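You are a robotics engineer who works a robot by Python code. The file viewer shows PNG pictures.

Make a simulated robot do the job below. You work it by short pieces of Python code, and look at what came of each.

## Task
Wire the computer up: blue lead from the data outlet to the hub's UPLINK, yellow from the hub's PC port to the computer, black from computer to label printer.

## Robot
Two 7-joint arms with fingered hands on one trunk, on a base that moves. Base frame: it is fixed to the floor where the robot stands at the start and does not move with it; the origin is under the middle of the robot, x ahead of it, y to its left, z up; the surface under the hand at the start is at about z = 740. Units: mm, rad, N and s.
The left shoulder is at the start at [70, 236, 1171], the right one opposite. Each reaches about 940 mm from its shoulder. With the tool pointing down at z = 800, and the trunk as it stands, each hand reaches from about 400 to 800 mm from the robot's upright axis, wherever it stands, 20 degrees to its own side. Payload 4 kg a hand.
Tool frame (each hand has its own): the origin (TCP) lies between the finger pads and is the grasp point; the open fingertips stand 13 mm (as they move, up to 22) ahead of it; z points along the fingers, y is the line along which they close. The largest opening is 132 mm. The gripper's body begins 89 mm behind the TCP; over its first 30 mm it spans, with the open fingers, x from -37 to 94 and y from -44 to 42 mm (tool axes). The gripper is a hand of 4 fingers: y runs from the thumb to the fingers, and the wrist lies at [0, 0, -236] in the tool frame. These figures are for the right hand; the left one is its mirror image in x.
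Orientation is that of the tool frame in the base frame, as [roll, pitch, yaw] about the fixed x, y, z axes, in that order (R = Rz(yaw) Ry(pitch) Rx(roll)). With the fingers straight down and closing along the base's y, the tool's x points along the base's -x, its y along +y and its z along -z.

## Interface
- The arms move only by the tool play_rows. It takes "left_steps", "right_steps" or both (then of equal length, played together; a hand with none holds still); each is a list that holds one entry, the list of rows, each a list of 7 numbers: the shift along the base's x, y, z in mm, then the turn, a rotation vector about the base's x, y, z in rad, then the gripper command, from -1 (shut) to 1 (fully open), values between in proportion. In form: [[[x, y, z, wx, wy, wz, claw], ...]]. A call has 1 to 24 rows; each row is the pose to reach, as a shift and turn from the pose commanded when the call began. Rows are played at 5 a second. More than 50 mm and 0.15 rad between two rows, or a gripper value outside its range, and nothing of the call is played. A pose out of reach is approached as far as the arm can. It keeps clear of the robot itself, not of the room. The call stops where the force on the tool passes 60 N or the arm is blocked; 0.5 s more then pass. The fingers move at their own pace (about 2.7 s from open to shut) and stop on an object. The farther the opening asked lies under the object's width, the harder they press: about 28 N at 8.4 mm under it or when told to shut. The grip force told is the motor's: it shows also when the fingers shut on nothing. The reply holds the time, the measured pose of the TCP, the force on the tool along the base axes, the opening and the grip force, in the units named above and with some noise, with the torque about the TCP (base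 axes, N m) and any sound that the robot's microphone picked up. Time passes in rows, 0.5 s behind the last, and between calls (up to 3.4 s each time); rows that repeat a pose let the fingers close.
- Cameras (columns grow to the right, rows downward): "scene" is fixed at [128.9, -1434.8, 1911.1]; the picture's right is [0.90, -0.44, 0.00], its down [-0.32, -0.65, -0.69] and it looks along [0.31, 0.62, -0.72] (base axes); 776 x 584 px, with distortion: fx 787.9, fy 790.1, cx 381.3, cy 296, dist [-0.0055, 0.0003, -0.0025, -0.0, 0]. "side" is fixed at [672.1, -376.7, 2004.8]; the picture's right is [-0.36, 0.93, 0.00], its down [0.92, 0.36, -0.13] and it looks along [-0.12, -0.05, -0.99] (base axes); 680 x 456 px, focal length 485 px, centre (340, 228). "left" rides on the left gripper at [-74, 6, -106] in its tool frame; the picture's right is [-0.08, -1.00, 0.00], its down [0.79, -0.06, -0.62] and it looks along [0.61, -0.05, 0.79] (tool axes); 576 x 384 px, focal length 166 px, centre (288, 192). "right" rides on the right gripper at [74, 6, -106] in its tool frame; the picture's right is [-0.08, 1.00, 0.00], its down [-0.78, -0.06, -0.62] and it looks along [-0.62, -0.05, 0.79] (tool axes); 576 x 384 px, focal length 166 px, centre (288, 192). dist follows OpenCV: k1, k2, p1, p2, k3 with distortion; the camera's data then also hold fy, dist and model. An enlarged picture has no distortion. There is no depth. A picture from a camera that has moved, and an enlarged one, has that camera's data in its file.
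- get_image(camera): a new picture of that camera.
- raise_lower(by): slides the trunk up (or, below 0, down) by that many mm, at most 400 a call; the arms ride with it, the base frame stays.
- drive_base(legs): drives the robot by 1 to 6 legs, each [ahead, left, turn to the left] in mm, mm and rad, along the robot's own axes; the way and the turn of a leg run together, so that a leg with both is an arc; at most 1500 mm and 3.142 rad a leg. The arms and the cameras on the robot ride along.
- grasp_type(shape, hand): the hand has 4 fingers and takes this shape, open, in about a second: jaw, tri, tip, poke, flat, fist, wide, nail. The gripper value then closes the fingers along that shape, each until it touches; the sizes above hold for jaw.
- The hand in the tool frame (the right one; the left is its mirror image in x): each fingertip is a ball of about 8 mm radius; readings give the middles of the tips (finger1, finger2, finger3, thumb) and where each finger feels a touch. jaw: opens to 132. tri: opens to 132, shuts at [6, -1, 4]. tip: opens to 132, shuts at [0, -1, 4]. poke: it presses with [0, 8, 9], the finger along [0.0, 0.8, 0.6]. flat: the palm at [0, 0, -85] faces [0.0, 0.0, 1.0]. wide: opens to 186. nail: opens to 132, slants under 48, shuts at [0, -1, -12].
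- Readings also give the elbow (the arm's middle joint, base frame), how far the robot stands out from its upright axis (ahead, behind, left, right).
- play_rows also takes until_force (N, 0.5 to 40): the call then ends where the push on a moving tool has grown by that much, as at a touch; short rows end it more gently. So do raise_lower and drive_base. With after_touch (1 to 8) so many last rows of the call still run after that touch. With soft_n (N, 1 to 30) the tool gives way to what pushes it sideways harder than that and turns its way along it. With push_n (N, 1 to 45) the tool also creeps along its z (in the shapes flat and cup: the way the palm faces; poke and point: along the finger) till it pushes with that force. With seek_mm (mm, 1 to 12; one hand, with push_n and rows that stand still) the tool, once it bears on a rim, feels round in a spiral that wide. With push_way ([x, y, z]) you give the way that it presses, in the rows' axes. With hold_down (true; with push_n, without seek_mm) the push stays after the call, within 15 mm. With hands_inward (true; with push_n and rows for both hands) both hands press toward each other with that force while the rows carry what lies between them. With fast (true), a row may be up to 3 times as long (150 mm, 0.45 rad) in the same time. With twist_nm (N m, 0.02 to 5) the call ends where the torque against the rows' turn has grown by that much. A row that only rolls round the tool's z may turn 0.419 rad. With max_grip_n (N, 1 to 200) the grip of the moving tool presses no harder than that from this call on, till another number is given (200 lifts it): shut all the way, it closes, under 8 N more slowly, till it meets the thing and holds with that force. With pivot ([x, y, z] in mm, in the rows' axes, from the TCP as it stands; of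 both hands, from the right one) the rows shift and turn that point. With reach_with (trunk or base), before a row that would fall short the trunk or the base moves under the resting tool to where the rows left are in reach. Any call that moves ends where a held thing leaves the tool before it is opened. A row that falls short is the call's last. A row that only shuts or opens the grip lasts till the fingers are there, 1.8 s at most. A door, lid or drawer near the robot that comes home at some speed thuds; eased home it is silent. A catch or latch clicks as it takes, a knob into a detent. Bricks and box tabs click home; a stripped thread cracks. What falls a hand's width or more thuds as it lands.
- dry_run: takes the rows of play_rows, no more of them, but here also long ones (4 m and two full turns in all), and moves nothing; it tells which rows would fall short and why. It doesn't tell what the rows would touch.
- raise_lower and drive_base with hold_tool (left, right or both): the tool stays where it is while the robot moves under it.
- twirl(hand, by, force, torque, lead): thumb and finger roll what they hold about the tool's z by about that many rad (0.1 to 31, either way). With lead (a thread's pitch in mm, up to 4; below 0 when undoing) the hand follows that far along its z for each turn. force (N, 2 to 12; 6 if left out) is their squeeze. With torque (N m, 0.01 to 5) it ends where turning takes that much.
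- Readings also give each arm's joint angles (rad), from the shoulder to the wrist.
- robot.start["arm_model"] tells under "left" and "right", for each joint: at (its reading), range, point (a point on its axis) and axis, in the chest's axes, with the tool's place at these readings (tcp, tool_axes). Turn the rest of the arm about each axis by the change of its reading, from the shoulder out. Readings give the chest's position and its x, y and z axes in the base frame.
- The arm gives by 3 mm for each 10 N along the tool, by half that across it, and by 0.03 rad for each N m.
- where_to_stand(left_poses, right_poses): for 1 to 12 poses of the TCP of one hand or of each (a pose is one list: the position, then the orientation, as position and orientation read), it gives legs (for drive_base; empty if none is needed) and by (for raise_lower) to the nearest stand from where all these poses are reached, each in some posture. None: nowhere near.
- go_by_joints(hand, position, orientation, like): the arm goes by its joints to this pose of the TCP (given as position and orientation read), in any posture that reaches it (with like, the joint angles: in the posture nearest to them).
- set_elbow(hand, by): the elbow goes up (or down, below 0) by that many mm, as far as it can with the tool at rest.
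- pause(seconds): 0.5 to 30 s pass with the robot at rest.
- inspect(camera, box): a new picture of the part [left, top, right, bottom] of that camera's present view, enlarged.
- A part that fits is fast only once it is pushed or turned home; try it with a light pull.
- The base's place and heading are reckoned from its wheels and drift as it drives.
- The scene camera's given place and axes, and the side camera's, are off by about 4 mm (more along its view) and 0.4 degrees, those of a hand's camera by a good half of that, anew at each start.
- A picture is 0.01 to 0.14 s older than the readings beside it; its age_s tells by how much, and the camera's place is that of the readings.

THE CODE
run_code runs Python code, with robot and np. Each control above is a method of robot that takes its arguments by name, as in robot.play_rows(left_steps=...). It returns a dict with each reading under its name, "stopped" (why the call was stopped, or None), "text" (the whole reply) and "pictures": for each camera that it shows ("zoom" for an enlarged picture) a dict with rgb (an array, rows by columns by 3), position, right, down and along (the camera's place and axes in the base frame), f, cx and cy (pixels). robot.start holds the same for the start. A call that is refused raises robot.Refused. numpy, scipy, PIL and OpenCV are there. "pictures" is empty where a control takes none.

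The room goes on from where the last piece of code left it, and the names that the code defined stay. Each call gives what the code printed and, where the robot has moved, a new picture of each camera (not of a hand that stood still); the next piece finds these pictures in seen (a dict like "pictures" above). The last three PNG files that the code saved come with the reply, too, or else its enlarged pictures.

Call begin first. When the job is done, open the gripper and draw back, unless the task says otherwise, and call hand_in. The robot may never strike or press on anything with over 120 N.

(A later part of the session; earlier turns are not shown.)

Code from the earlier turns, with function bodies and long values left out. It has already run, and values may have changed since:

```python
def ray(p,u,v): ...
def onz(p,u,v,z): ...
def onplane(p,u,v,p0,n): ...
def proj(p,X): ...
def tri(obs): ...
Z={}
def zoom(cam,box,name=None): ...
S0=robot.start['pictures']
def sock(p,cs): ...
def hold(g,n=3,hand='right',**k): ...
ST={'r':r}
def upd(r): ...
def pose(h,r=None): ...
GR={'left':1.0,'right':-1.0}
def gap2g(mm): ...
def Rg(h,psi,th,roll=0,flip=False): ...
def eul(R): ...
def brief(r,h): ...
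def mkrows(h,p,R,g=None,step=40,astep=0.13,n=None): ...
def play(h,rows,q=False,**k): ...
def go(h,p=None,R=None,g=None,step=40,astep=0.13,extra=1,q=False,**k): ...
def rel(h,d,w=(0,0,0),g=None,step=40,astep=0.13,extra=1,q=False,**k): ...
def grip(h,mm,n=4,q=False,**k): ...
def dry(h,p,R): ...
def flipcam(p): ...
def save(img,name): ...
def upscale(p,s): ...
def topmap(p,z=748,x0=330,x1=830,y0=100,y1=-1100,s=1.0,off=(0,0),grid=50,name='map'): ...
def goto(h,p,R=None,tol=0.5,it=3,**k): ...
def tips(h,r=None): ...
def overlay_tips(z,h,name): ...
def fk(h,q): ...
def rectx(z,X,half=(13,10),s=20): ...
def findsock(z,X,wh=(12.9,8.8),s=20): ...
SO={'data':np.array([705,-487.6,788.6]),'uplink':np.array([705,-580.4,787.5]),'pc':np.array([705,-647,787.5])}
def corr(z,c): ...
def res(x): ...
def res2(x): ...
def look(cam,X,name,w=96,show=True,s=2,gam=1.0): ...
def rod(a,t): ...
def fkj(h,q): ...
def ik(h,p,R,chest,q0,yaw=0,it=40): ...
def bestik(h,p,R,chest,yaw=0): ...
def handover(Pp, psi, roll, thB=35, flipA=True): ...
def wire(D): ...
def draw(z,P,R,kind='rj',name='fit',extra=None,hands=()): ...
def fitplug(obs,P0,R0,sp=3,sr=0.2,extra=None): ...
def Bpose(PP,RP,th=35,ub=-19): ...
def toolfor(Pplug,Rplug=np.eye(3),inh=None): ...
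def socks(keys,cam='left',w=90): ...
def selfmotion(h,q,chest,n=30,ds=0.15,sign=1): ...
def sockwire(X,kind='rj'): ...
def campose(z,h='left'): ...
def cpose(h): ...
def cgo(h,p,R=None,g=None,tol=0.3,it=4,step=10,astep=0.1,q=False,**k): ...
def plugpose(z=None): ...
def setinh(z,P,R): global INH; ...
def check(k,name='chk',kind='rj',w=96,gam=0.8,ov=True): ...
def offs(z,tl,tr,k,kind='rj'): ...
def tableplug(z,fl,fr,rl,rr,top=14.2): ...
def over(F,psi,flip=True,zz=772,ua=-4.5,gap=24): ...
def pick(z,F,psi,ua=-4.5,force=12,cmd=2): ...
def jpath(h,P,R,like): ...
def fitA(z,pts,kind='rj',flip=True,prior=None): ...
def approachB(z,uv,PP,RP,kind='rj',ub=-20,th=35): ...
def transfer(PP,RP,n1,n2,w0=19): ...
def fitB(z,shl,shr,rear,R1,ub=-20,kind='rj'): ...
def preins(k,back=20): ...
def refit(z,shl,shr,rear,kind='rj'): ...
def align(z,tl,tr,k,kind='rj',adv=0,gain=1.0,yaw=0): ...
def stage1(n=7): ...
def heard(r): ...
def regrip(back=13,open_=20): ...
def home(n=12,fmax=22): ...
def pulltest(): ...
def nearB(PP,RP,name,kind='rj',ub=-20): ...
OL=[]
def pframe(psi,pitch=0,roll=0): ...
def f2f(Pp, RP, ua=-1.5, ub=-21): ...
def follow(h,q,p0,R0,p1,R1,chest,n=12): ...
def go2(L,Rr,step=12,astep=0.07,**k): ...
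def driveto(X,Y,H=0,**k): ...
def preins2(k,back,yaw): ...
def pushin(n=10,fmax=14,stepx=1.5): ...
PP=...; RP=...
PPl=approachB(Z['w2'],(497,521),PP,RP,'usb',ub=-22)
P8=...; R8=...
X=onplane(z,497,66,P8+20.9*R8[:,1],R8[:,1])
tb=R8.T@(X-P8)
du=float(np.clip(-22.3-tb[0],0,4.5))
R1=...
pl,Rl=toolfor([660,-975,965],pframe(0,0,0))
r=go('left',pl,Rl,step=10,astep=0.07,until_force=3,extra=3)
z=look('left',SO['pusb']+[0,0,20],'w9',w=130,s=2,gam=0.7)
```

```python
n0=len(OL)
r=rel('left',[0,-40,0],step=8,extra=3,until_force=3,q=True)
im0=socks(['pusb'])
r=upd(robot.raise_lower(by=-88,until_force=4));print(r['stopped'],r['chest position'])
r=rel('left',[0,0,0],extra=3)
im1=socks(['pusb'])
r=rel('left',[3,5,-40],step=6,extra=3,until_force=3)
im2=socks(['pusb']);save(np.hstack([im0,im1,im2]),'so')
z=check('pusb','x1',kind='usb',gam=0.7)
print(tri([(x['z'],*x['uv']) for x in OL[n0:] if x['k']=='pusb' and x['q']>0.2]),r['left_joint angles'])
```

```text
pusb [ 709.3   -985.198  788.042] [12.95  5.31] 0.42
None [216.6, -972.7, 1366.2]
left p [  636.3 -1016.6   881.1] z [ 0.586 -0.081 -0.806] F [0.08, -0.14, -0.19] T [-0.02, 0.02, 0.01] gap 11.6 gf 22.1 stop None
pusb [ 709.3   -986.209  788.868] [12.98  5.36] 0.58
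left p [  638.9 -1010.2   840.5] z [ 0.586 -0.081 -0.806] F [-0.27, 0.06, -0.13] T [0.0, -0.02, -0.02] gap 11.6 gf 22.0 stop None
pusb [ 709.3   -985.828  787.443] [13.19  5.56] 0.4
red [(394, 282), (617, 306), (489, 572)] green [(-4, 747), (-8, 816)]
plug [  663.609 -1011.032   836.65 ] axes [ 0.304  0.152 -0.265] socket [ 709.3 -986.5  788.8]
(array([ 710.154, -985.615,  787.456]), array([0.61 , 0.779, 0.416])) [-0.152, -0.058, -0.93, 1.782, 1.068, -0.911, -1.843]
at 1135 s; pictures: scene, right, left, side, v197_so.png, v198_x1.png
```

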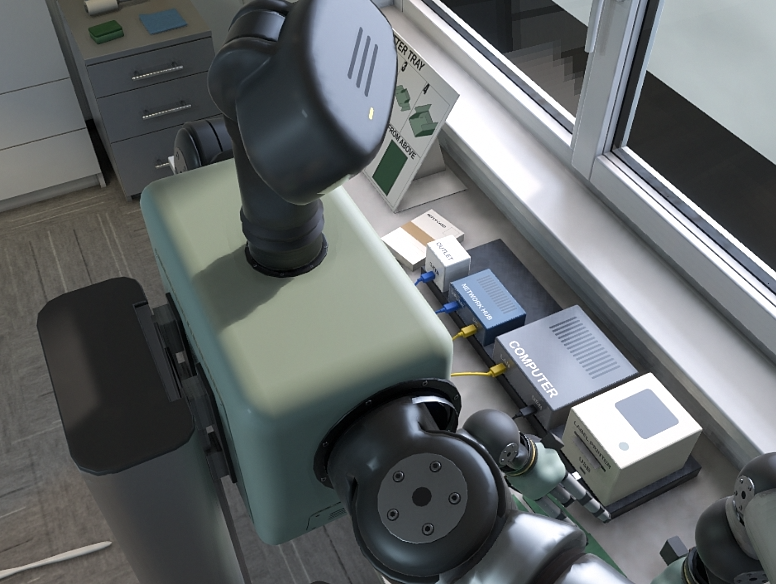

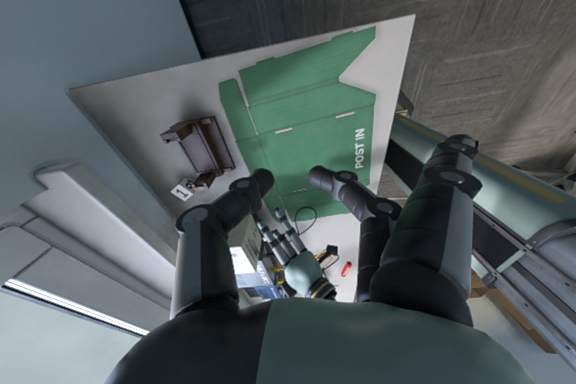

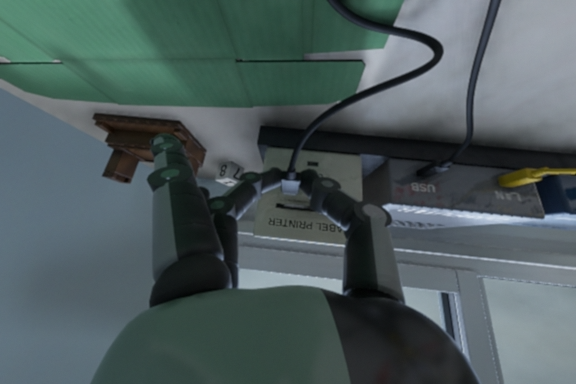

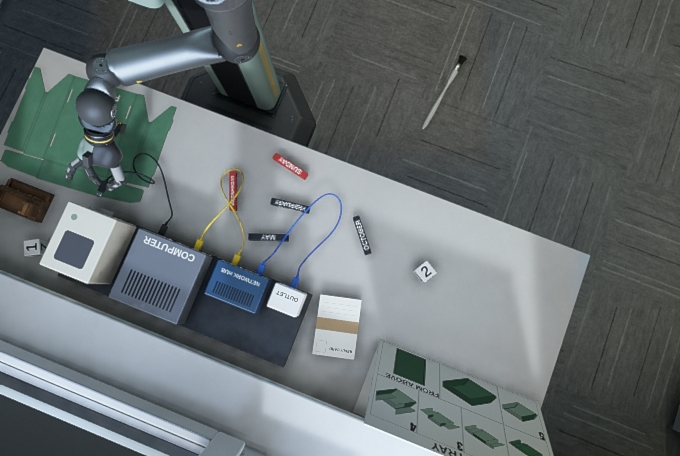

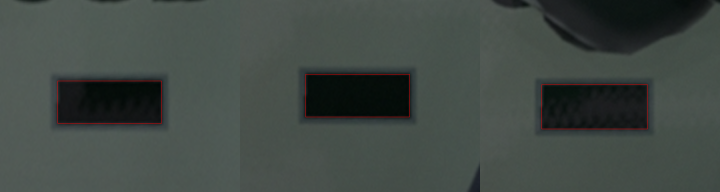

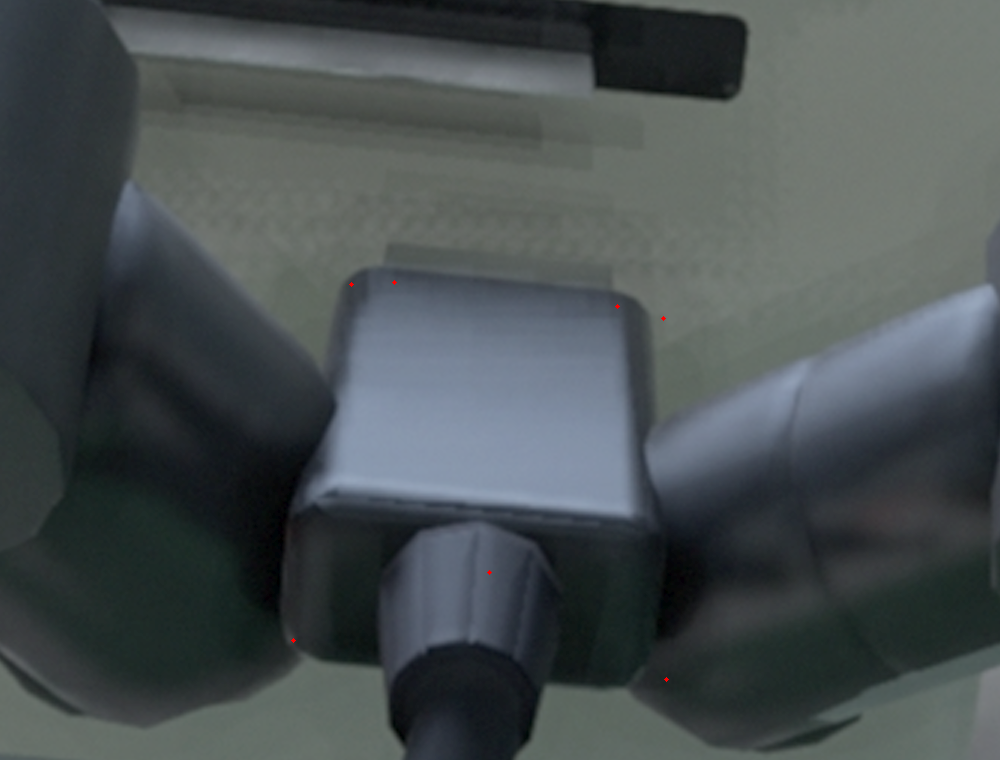

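```python
SO['pusb']=np.array([709.8,-985.7,787.8])
refit(Z['x1'],(386,243),(611,266),(472,590),'usb')
r=preins2('pusb',18,-1.5)
z=check('pusb','x2',kind='usb',gam=0.65)
print([x.round(1) for x in tips('left',ST['r'])],r.get('left_touch'))
```

```text
fit rms mm 0.024 shift [-0.01   0.598  1.543] turn deg [-0.33  -4.937 -0.126]
INH [18.42  -2.33  15.327] 31.1
left p [ 668.3 -986.   791.5] z [ 0.516 -0.089 -0.852] F [0.59, 0.14, 0.02] T [0.06, -0.02, -0.02] gap 11.6 gf 21.7 stop None
red [(392, 283), (617, 307), (478, 629)] green [(390, 203), (382, 291)]
plug [ 692.622 -985.418  786.889] axes [ 0.134 -0.099 -1.596] socket [ 709.8 -985.7  787.8]
[array([  641.3, -1072. ,   784.5]), array([ 669.9, -999.6,  788. ]), array([  685. , -1064.8,   804.4]), array([ 671. , -972.2,  787.7])] [None, [-0.3, 8.4, 4.8], None, [0.5, -8.5, 3.3]]
at 1139 s; pictures: scene, left, side, v199_x2.png
```

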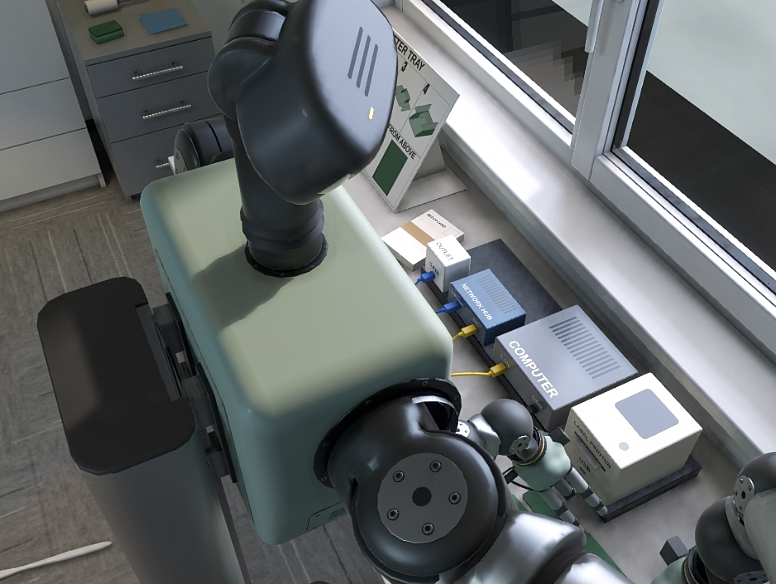

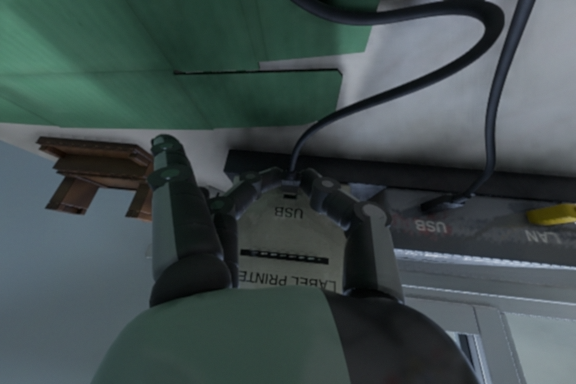

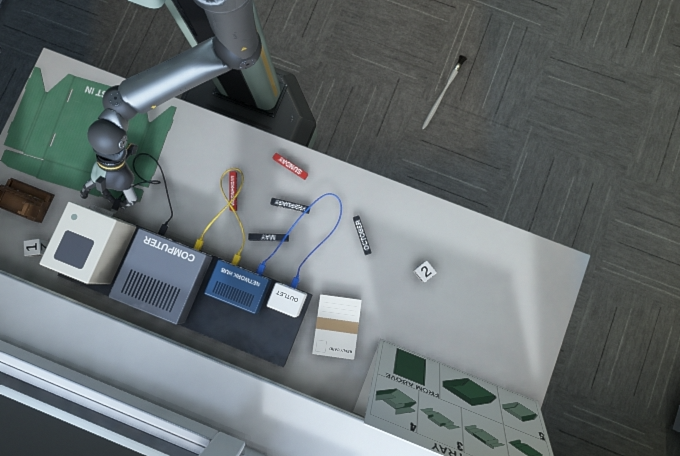

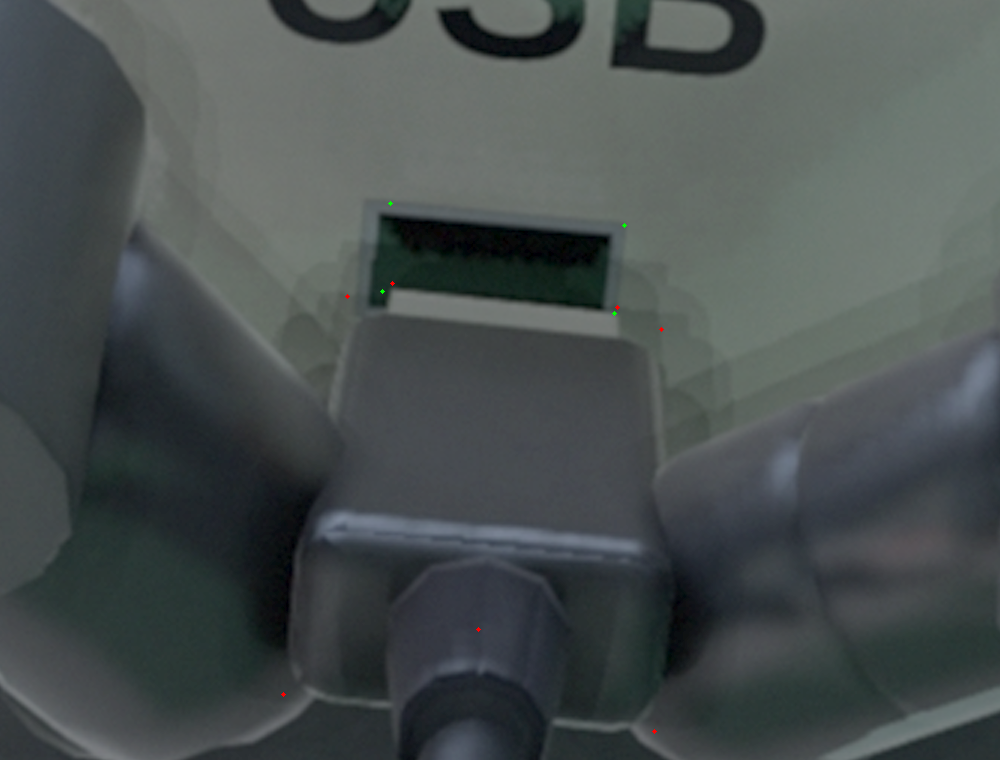

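```python
refit(Z['x2'],(392,288),(618,311),(479,627),'usb')
r=align(Z['x2'],(379,213),(611,235),'pusb','usb',adv=3.5,gain=0.9,yaw=-1.5)
z=check('pusb','x3',kind='usb',gam=0.65)
```

```text
fit rms mm 0.026000000000000002 shift [-0.008 -0.051 -0.176] turn deg [-0.096  0.565 -0.048]
INH [18.322 -2.291 15.477] 31.7
socket minus tip [7.791 0.672 0.503] width 13.1 roll 0.1
turn deg [-0.052 -0.467  0.143]
left p [ 671.2 -985.8  793.3] z [ 0.516 -0.089 -0.852] F [0.29, -0.08, 0.22] T [0.0, 0.0, -0.02] gap 11.6 gf 21.8 stop None
red [(392, 283), (616, 306), (478, 622)] green [(376, 239), (367, 329)]
plug [ 695.957 -986.04   788.053] axes [-0.057  0.333 -1.511] socket [ 709.8 -985.7  787.8]
at 1141 s; pictures: scene, left, side, v200_x3.png
```

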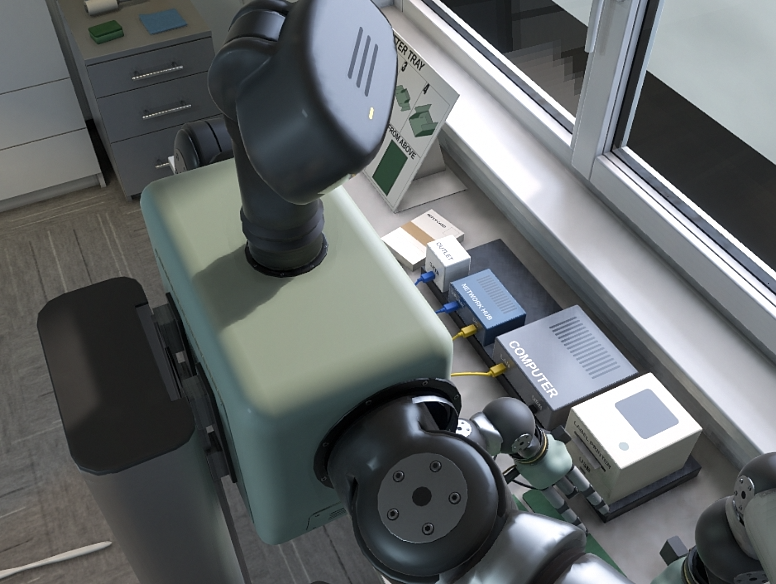

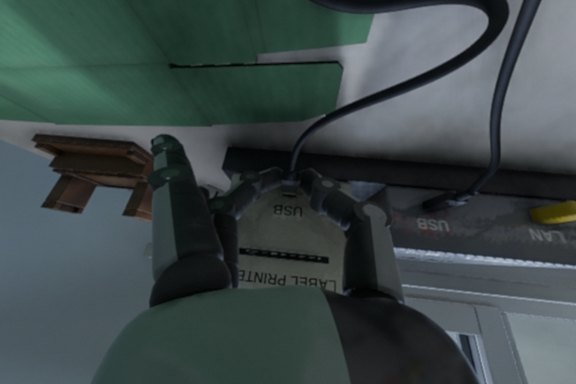

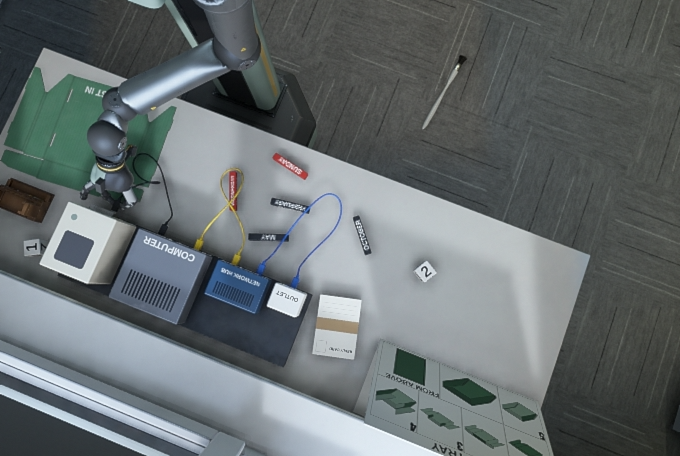

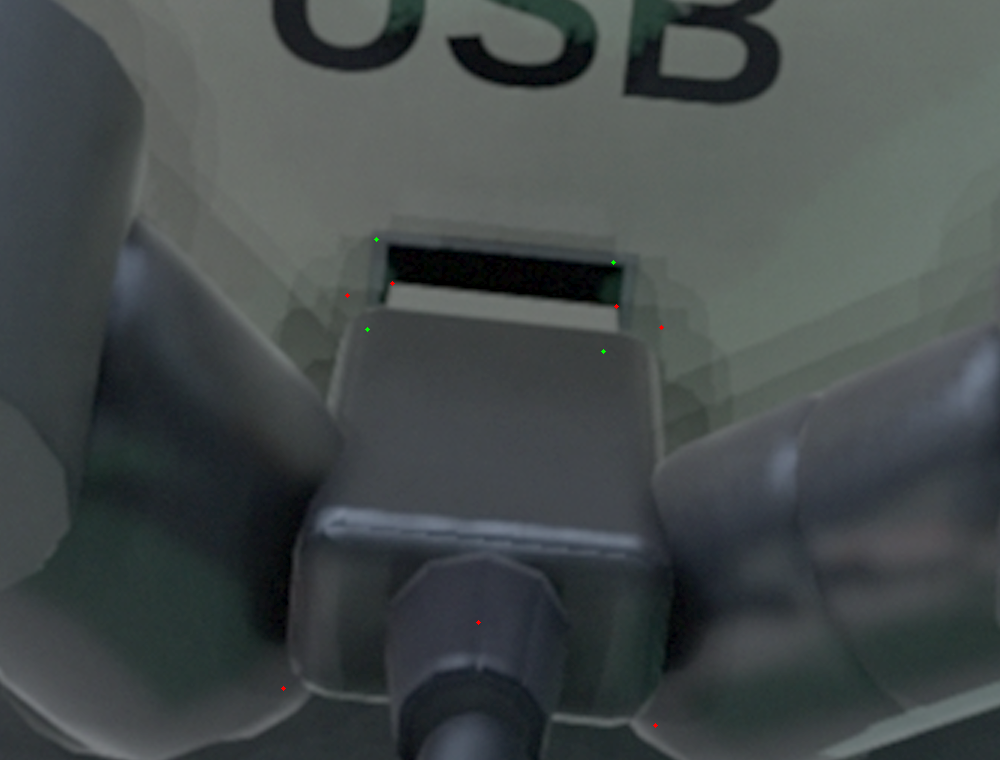

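```python
refit(Z['x3'],(392,282),(617,305),(478,622),'usb')
r=align(Z['x3'],(388,244),(624,267),'pusb','usb',adv=2.0,gain=0.8,yaw=-1.5)
z=check('pusb','x4',kind='usb',gam=0.65)
r,sn=pushin(9,fmax=7)
z=check('pusb','x5',kind='usb',gam=0.65)
```

```text
fit rms mm 0.010000000000000002 shift [-0.003 -0.021  0.04 ] turn deg [-0.008 -0.079 -0.036]
INH [18.34  -2.267 15.443] 31.6
socket minus tip [ 4.451 -0.049 -0.48 ] width 13.11 roll 0.2
turn deg [ 0.063 -0.255  0.047]
left p [ 674.4 -985.1  791.1] z [ 0.516 -0.089 -0.852] F [0.36, 0.03, -0.14] T [0.01, 0.02, 0.01] gap 11.6 gf 22.1 stop None
red [(392, 283), (616, 306), (478, 623)] green [(401, 237), (393, 328)]
plug [ 699.362 -984.65   786.581] axes [-0.04   0.339 -1.634] socket [ 709.8 -985.7  787.8]
[ 674.7 -984.8  789.8] [0.27, -0.23, 0.27] [-0.01, 0.05, -0.01] 21.9  []
[ 677.8 -985.3  790.1] [-0.73, -0.27, 0.43] [0.04, -0.03, -0.03] 22.1  []
[ 676.5 -985.6  790.8] [-1.67, -0.28, 0.16] [-0.02, -0.02, 0.04] 22.1  []
[ 677.9 -985.8  791.1] [-2.45, 0.23, -0.07] [0.01, 0.01, 0.0] 22.0  []
[ 678.6 -985.8  791.6] [-3.41, 0.11, 0.2] [-0.02, 0.04, -0.01] 22.2  []
[ 679.8 -985.5  790. ] [-5.66, 0.72, 0.0] [0.04, 0.02, 0.0] 22.0  []
[ 682.  -986.8  791.4] [-6.72, 0.57, -0.34] [0.01, -0.04, -0.02] 22.2  []
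[ 679.4 -985.3  789.7] [-7.94, 0.29, -0.35] [-0.02, 0.03, 0.0] 22.1  []
red [(392, 283), (617, 306), (478, 623)] green [(392, 257), (383, 352)]
plug [ 704.847 -985.022  785.885] axes [ 0.029  0.658 -1.652] socket [ 709.8 -985.7  787.8]
at 1152 s; pictures: scene, left, side, v201_x4.png, v202_x5.png
```

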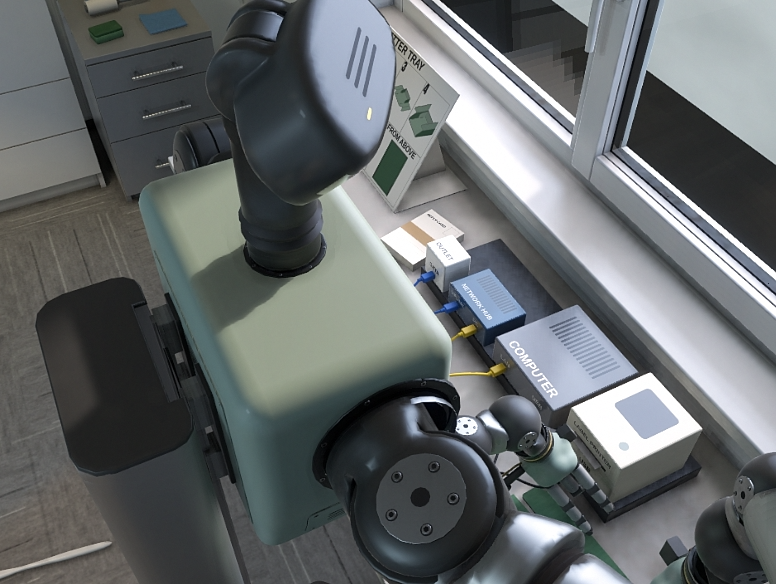

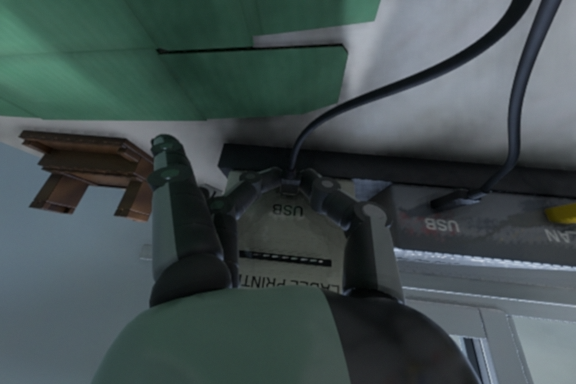

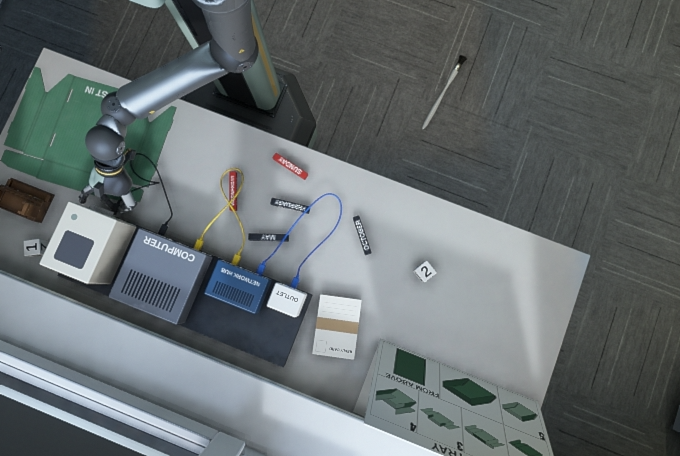

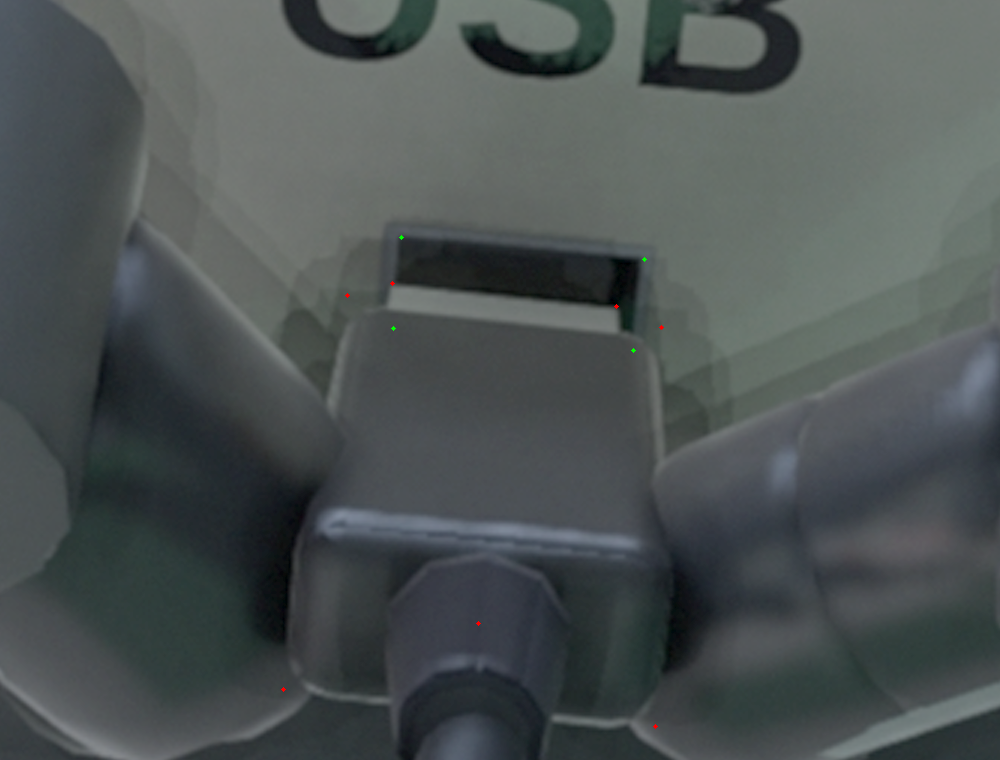

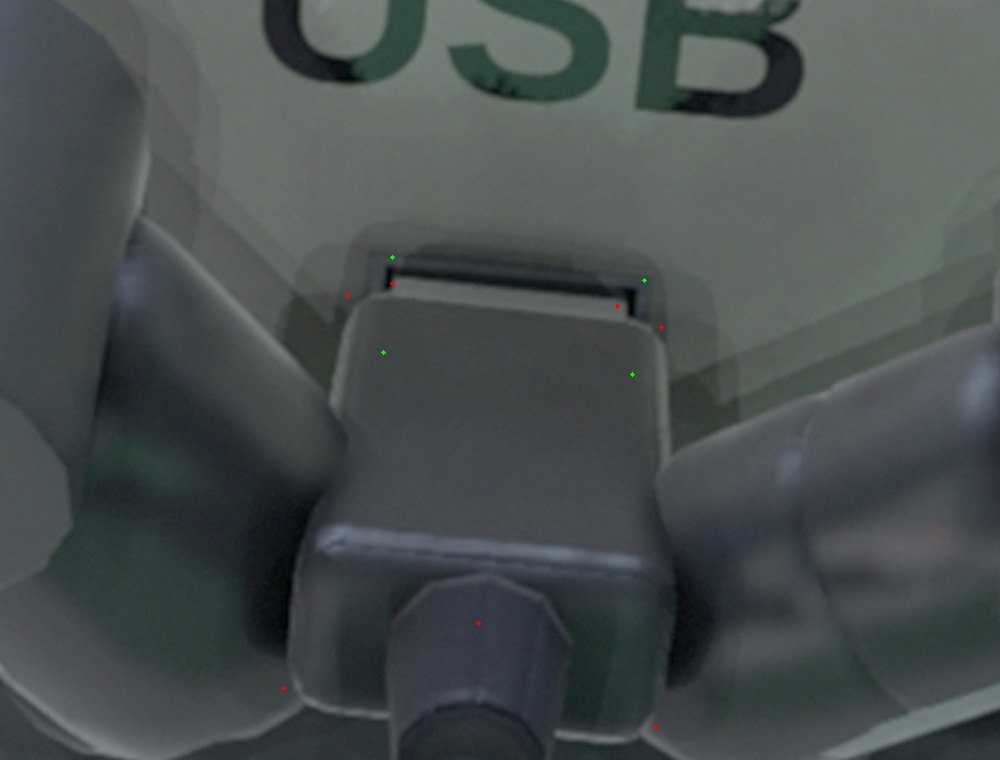

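```python
r=rel('left',[0,0,1.4],step=0.4,extra=4)
z=check('pusb','x6',kind='usb',gam=0.65)
r,sn=pushin(2,fmax=11)
z=check('pusb','x7',kind='usb',gam=0.65)
```

```text
left p [ 682.9 -985.4  791. ] z [ 0.51  -0.088 -0.856] F [-9.41, 0.08, -0.16] T [0.03, -0.01, -0.04] gap 11.7 gf 21.5 stop None
red [(392, 283), (617, 306), (478, 623)] green [(410, 277), (402, 372)]
plug [ 706.269 -983.973  786.386] axes [ 0.126  0.736 -1.67 ] socket [ 709.8 -985.7  787.8]
[ 682.2 -984.7  790.4] [-10.47, 0.04, -0.26] [-0.01, 0.03, -0.01] 21.5  []
[ 683.7 -984.2  790. ] [-12.04, -0.31, 0.35] [0.02, 0.02, 0.01] 21.8  []
red [(393, 283), (617, 306), (478, 623)] green [(399, 303), (390, 398)]
plug [ 708.494 -984.461  787.008] axes [ 0.072  0.81  -1.685] socket [ 709.8 -985.7  787.8]
at 1156 s; pictures: scene, side, v203_x6.png, v204_x7.png
```

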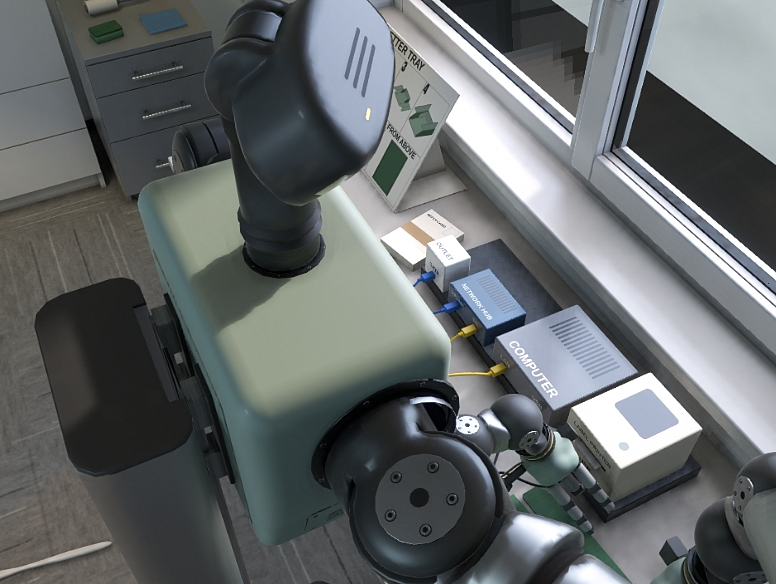

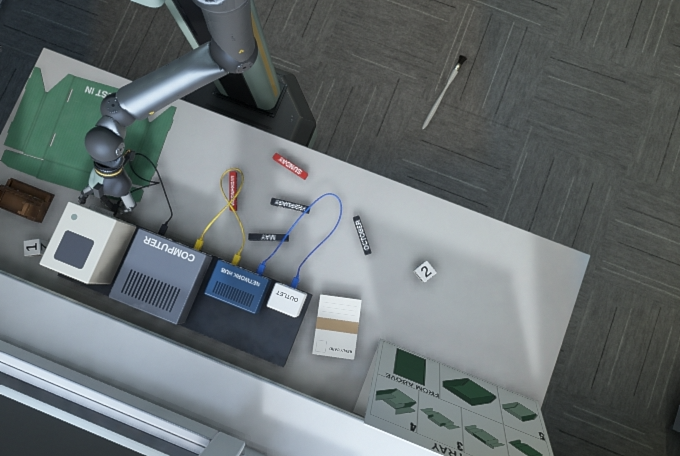

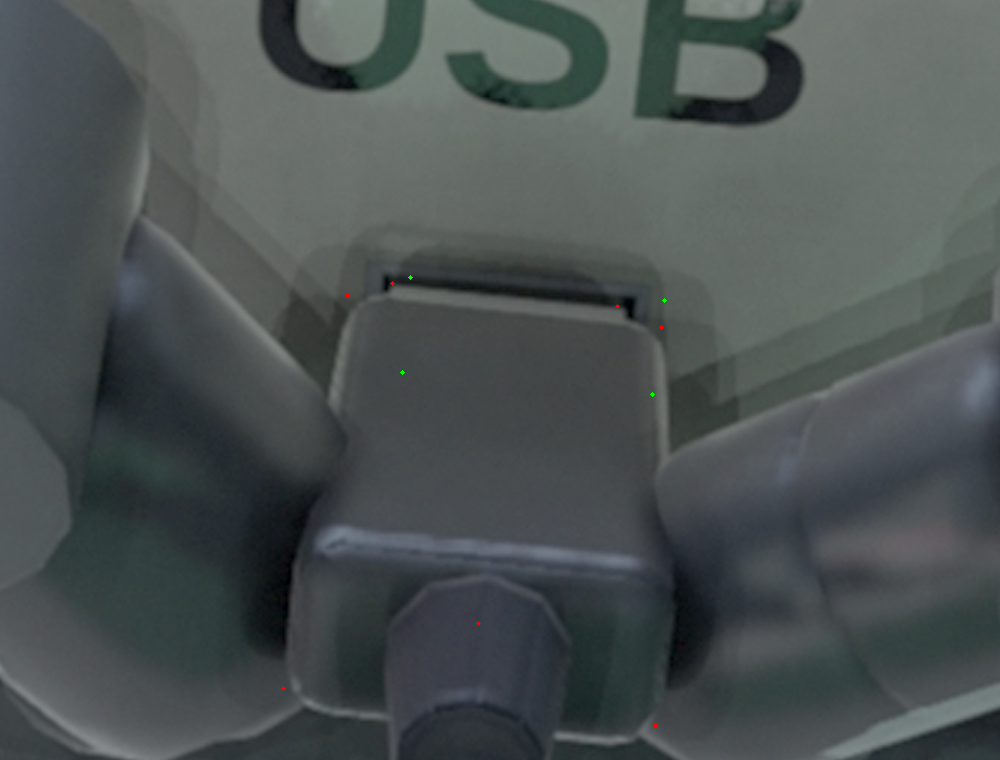

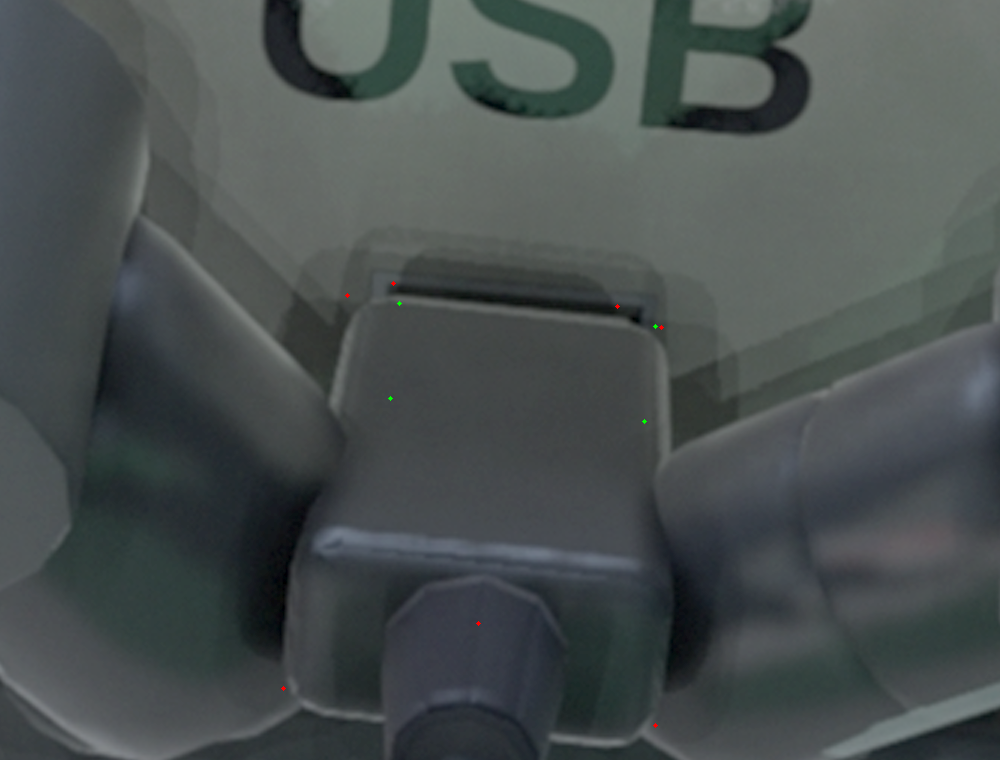

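```python
r=rel('left',[0,0,0.7],step=0.4,extra=3)
r,sn=pushin(4,fmax=17)
z=check('pusb','x8',kind='usb',gam=0.65)
```

```text
left p [ 684.8 -985.5  791.6] z [ 0.511 -0.088 -0.855] F [-8.57, 0.17, -0.22] T [-0.02, 0.07, -0.02] gap 11.9 gf 21.6 stop None
   > heard: snap
[ 686.4 -985.6  791.3] [-9.13, 0.37, -0.25] [0.0, 0.1, 0.01] 22.4  []
[ 686.8 -985.7  791.8] [-9.97, -0.71, -0.13] [-0.01, 0.05, -0.02] 22.2  []
[ 686.1 -985.5  791.7] [-14.39, -0.22, 0.03] [0.02, 0.02, 0.03] 21.4  []
[ 686.5 -985.5  791.3] [-17.7, 0.76, 0.28] [-0.02, 0.05, 0.04] 22.4  []
red [(392, 283), (617, 306), (478, 623)] green [(369, 326), (360, 423)]
plug [ 712.071 -985.84   786.991] axes [ 0.148  0.936 -1.667] socket [ 709.8 -985.7  787.8]
at 1162 s; pictures: scene, left, side, v205_x8.png
```

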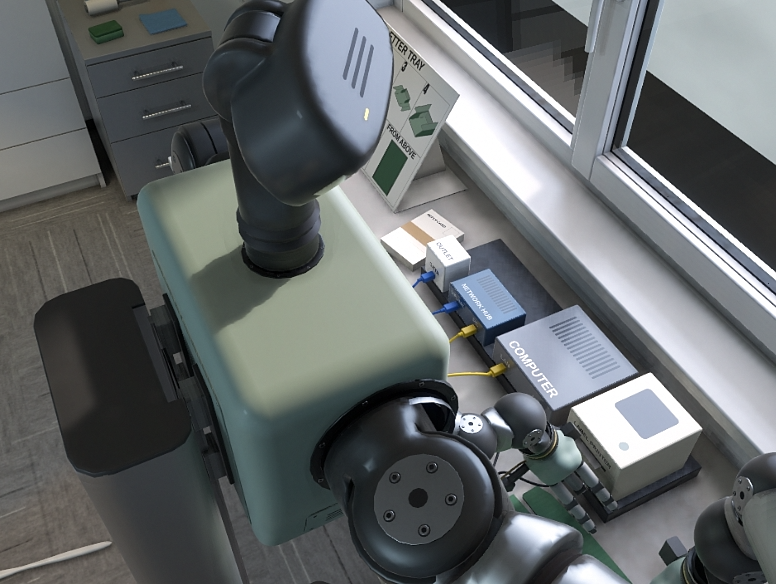

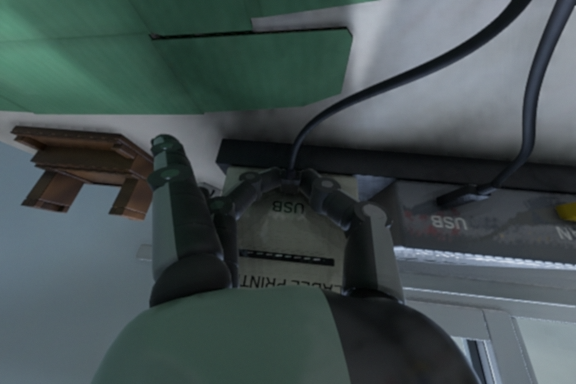

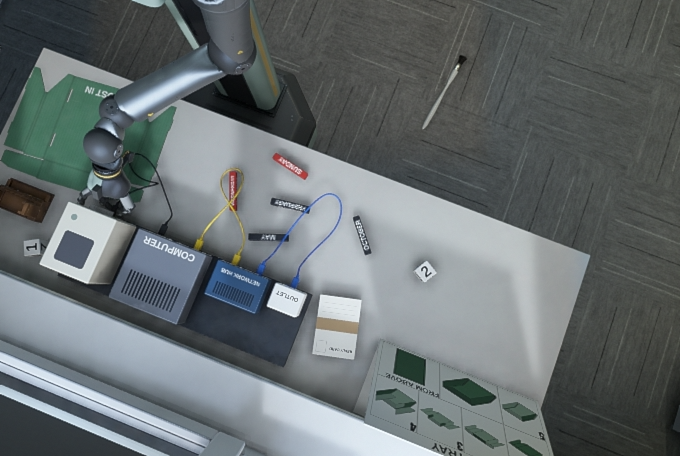

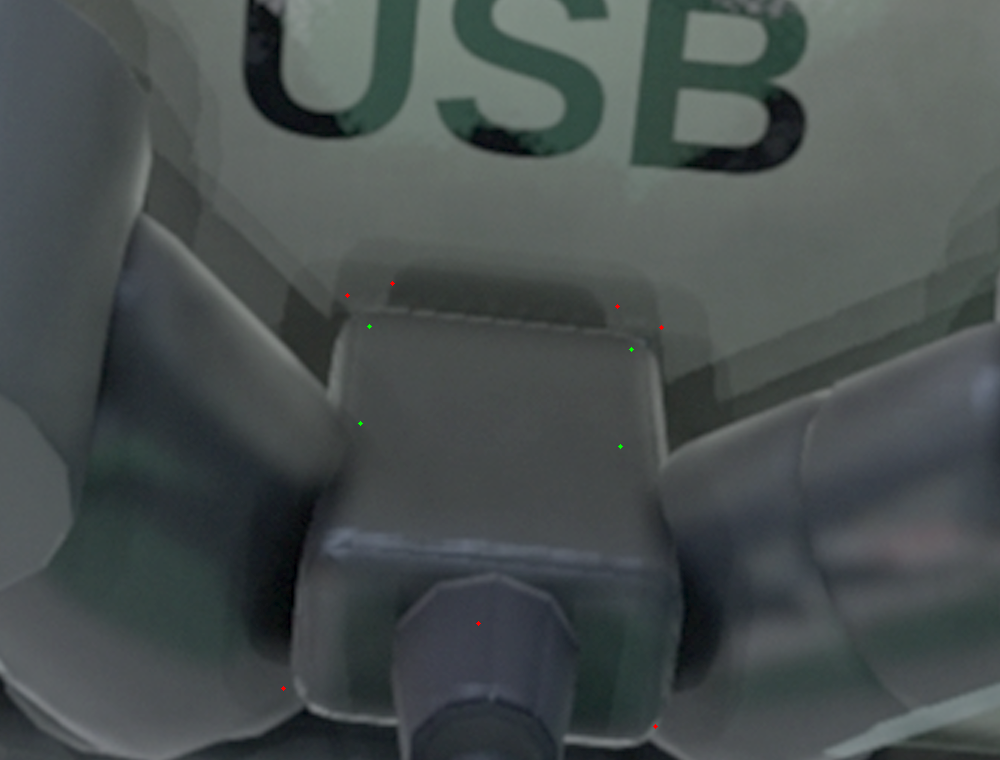

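```python
pulltest()
r=rel('left',[-22,0,60],step=10,until_force=4,extra=2)
z=look('left',(SO['pusb']+SO['cusb'])/2,'pdone',w=230,s=2,gam=0.6)
print(r['left_joint angles'])
```

```text
[ 686.9 -984.6  791.8] [-2.99, 0.71, -0.17] []
[ 686.8 -984.4  792.2] [-2.21, -1.25, 0.23] []
[ 686.5 -984.5  792. ] [1.27, -1.35, -0.11] []
[ 686.  -986.1  792.5] [2.5, -1.0, 0.46] []
[ 685.8 -986.   792.4] [4.34, -1.09, 0.3] []
left p [ 675.5 -987.   827.7] z [ 0.515 -0.09  -0.852] F [0.5, 0.5, 0.4] T [-0.01, -0.03, 0.02] gap 25.7 gf 0.1 stop None
left p [ 654.6 -985.2  889.6] z [ 0.515 -0.089 -0.852] F [0.15, 0.11, 0.4] T [0.03, 0.0, -0.02] gap 25.7 gf 0.0 stop None
[-0.033, -0.093, -0.913, 1.895, 1.435, -1.129, -2.25]
at 1177 s; pictures: scene, left, side, v206_pdone.png
```

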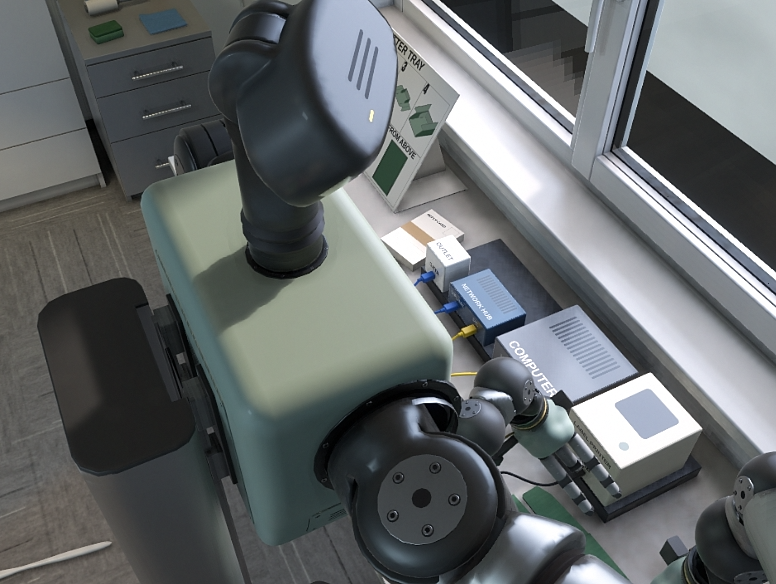

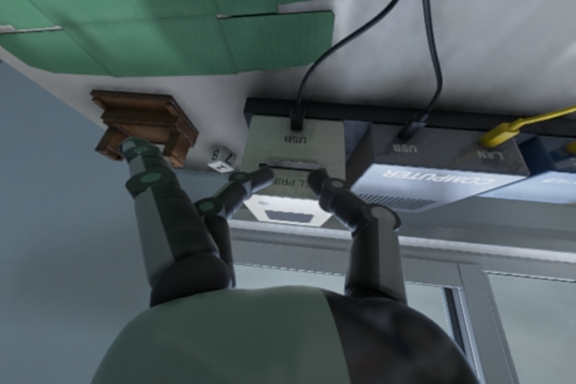

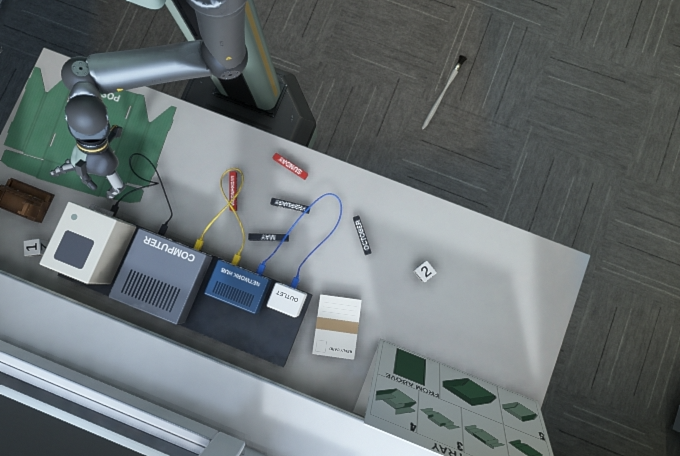

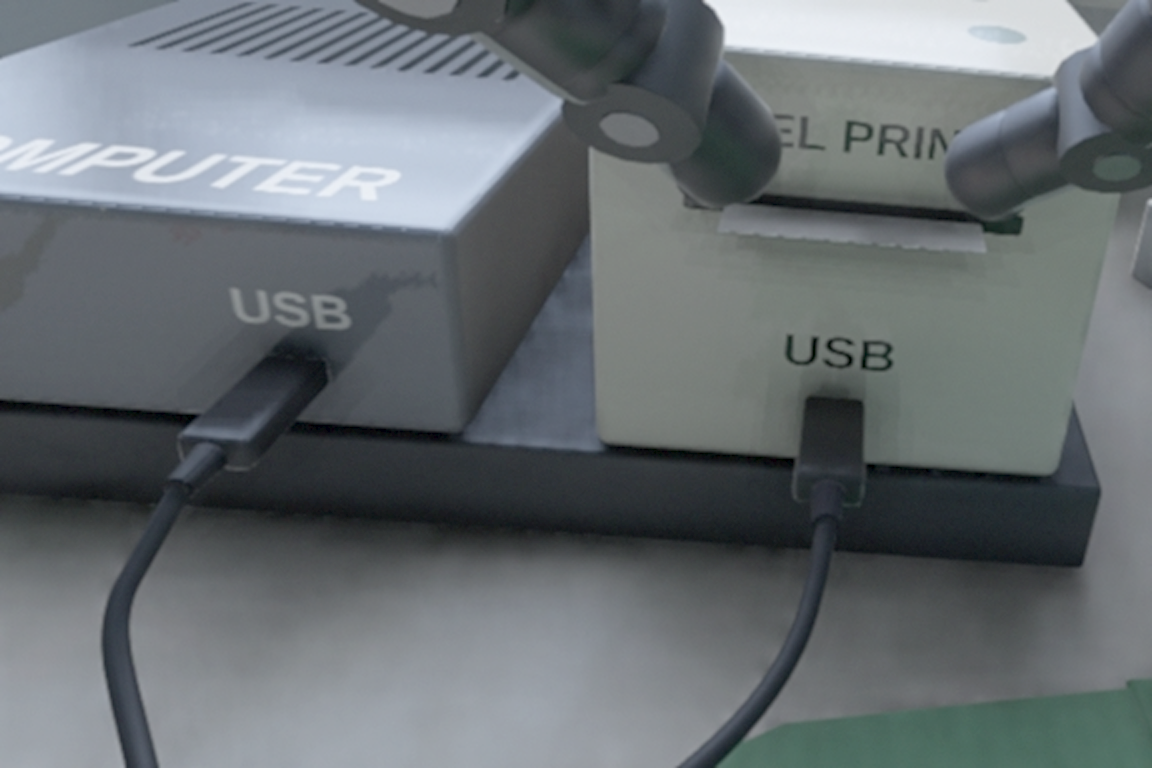

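```python
r=upd(robot.raise_lower(by=85,until_force=5));print(r['stopped'],r['left_position'],r['right_position'])
r=upd(robot.play_rows(left_steps=[[[0,0,0,0,0,0,1]]*6],right_steps=[[[0,0,0,0,0,0,1]]*6]));GR['left']=GR['right']=1
r=driveto(70,-971)
r=upd(robot.pause(seconds=5));print(r['text'])
a=look('side',np.array([690,-560,788.]),'fa',w=114,s=1,show=False)
b=look('side',np.array([690,-800,788.]),'fb',w=114,s=1,show=False)
c=look('side',np.array([690,-930,788.]),'fc',w=114,s=1,show=False)
save(255*(np.vstack([a['rgb'],b['rgb'],c['rgb']])/255.)**0.7,'final')
now=robot.get_image(camera='side')['pictures']['side']
save(np.vstack([S0['side']['rgb'],now['rgb']]),'cmp')
d=np.abs(S0['side']['rgb'].astype(float)-now['rgb']).mean(2);save(np.clip(np.dstack([d]*3)*3,0,255),'diff')
```

```text
None [654.5, -985.4, 974.1] [557.2, -1289.3, 1085.5]
None [74.8, -968.5, -0.004] [510.9, -987.3, 974.6] [412.9, -1290.5, 1086.0] 132.2 131.9
clock: 1193.9
left_position: [512.7, -987.2, 973.2]
left_orientation: [3.071, -0.546, -0.037]
left_wrist_force: [-0.1, -0.8, 0.3]
left_mean force: [0.03, -0.07, 0.03]
left_ft_torque: [0.01, 0.02, 0.02]
left_finger_gap: 132.2
left_grasp_force: 0.1
left_shape: tip
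left_fingertips: [[-23.2, 99.0, -8.8], [-0.1, 74.8, 4.9], [23.1, 101.6, -12.8], [0.4, -75.2, 3.5]]
left_joint angles: [-0.033, -0.094, -0.913, 1.897, 1.44, -1.127, -2.257]
left_elbow: [149.1, -792.3, 1105.7]
right_position: [413.4, -1288.7, 1086.9]
right_orientation: [3.141, 0.0, -1.654]
right_wrist_force: [-0.6, 0.5, -0.6]
right_mean force: [0.06, -0.09, -0.16]
right_ft_torque: [-0.03, -0.01, -0.04]
right_finger_gap: 131.9
right_grasp_force: 0.1
right_shape: tip
right_fingertips: [[22.7, 102.2, -11.2], [0.4, 73.9, 5.3], [-23.4, 102.5, -12.1], [0.4, -75.9, 3.5]]
right_joint angles: [1.909, 1.229, -2.161, 2.388, -1.302, -0.115, -0.377]
right_elbow: [278.5, -1523.6, 1479.4]
trunk travel left (down, up): [-928.0, 12.0]
robot x, y, heading: [75.1, -968.4, -0.004]
stands out: [462.0, 288.0, 297.0, 631.0]
chest position: [74.0, -971.2, 1448.5]
chest axes: [[1.0, -0.0013, -0.002], [0.0013, 1.0, 0.0017], [0.002, -0.0017, 1.0]]
at 1194 s; pictures: scene, right, left, side, v207_final.png, v208_cmp.png, v209_diff.png
```

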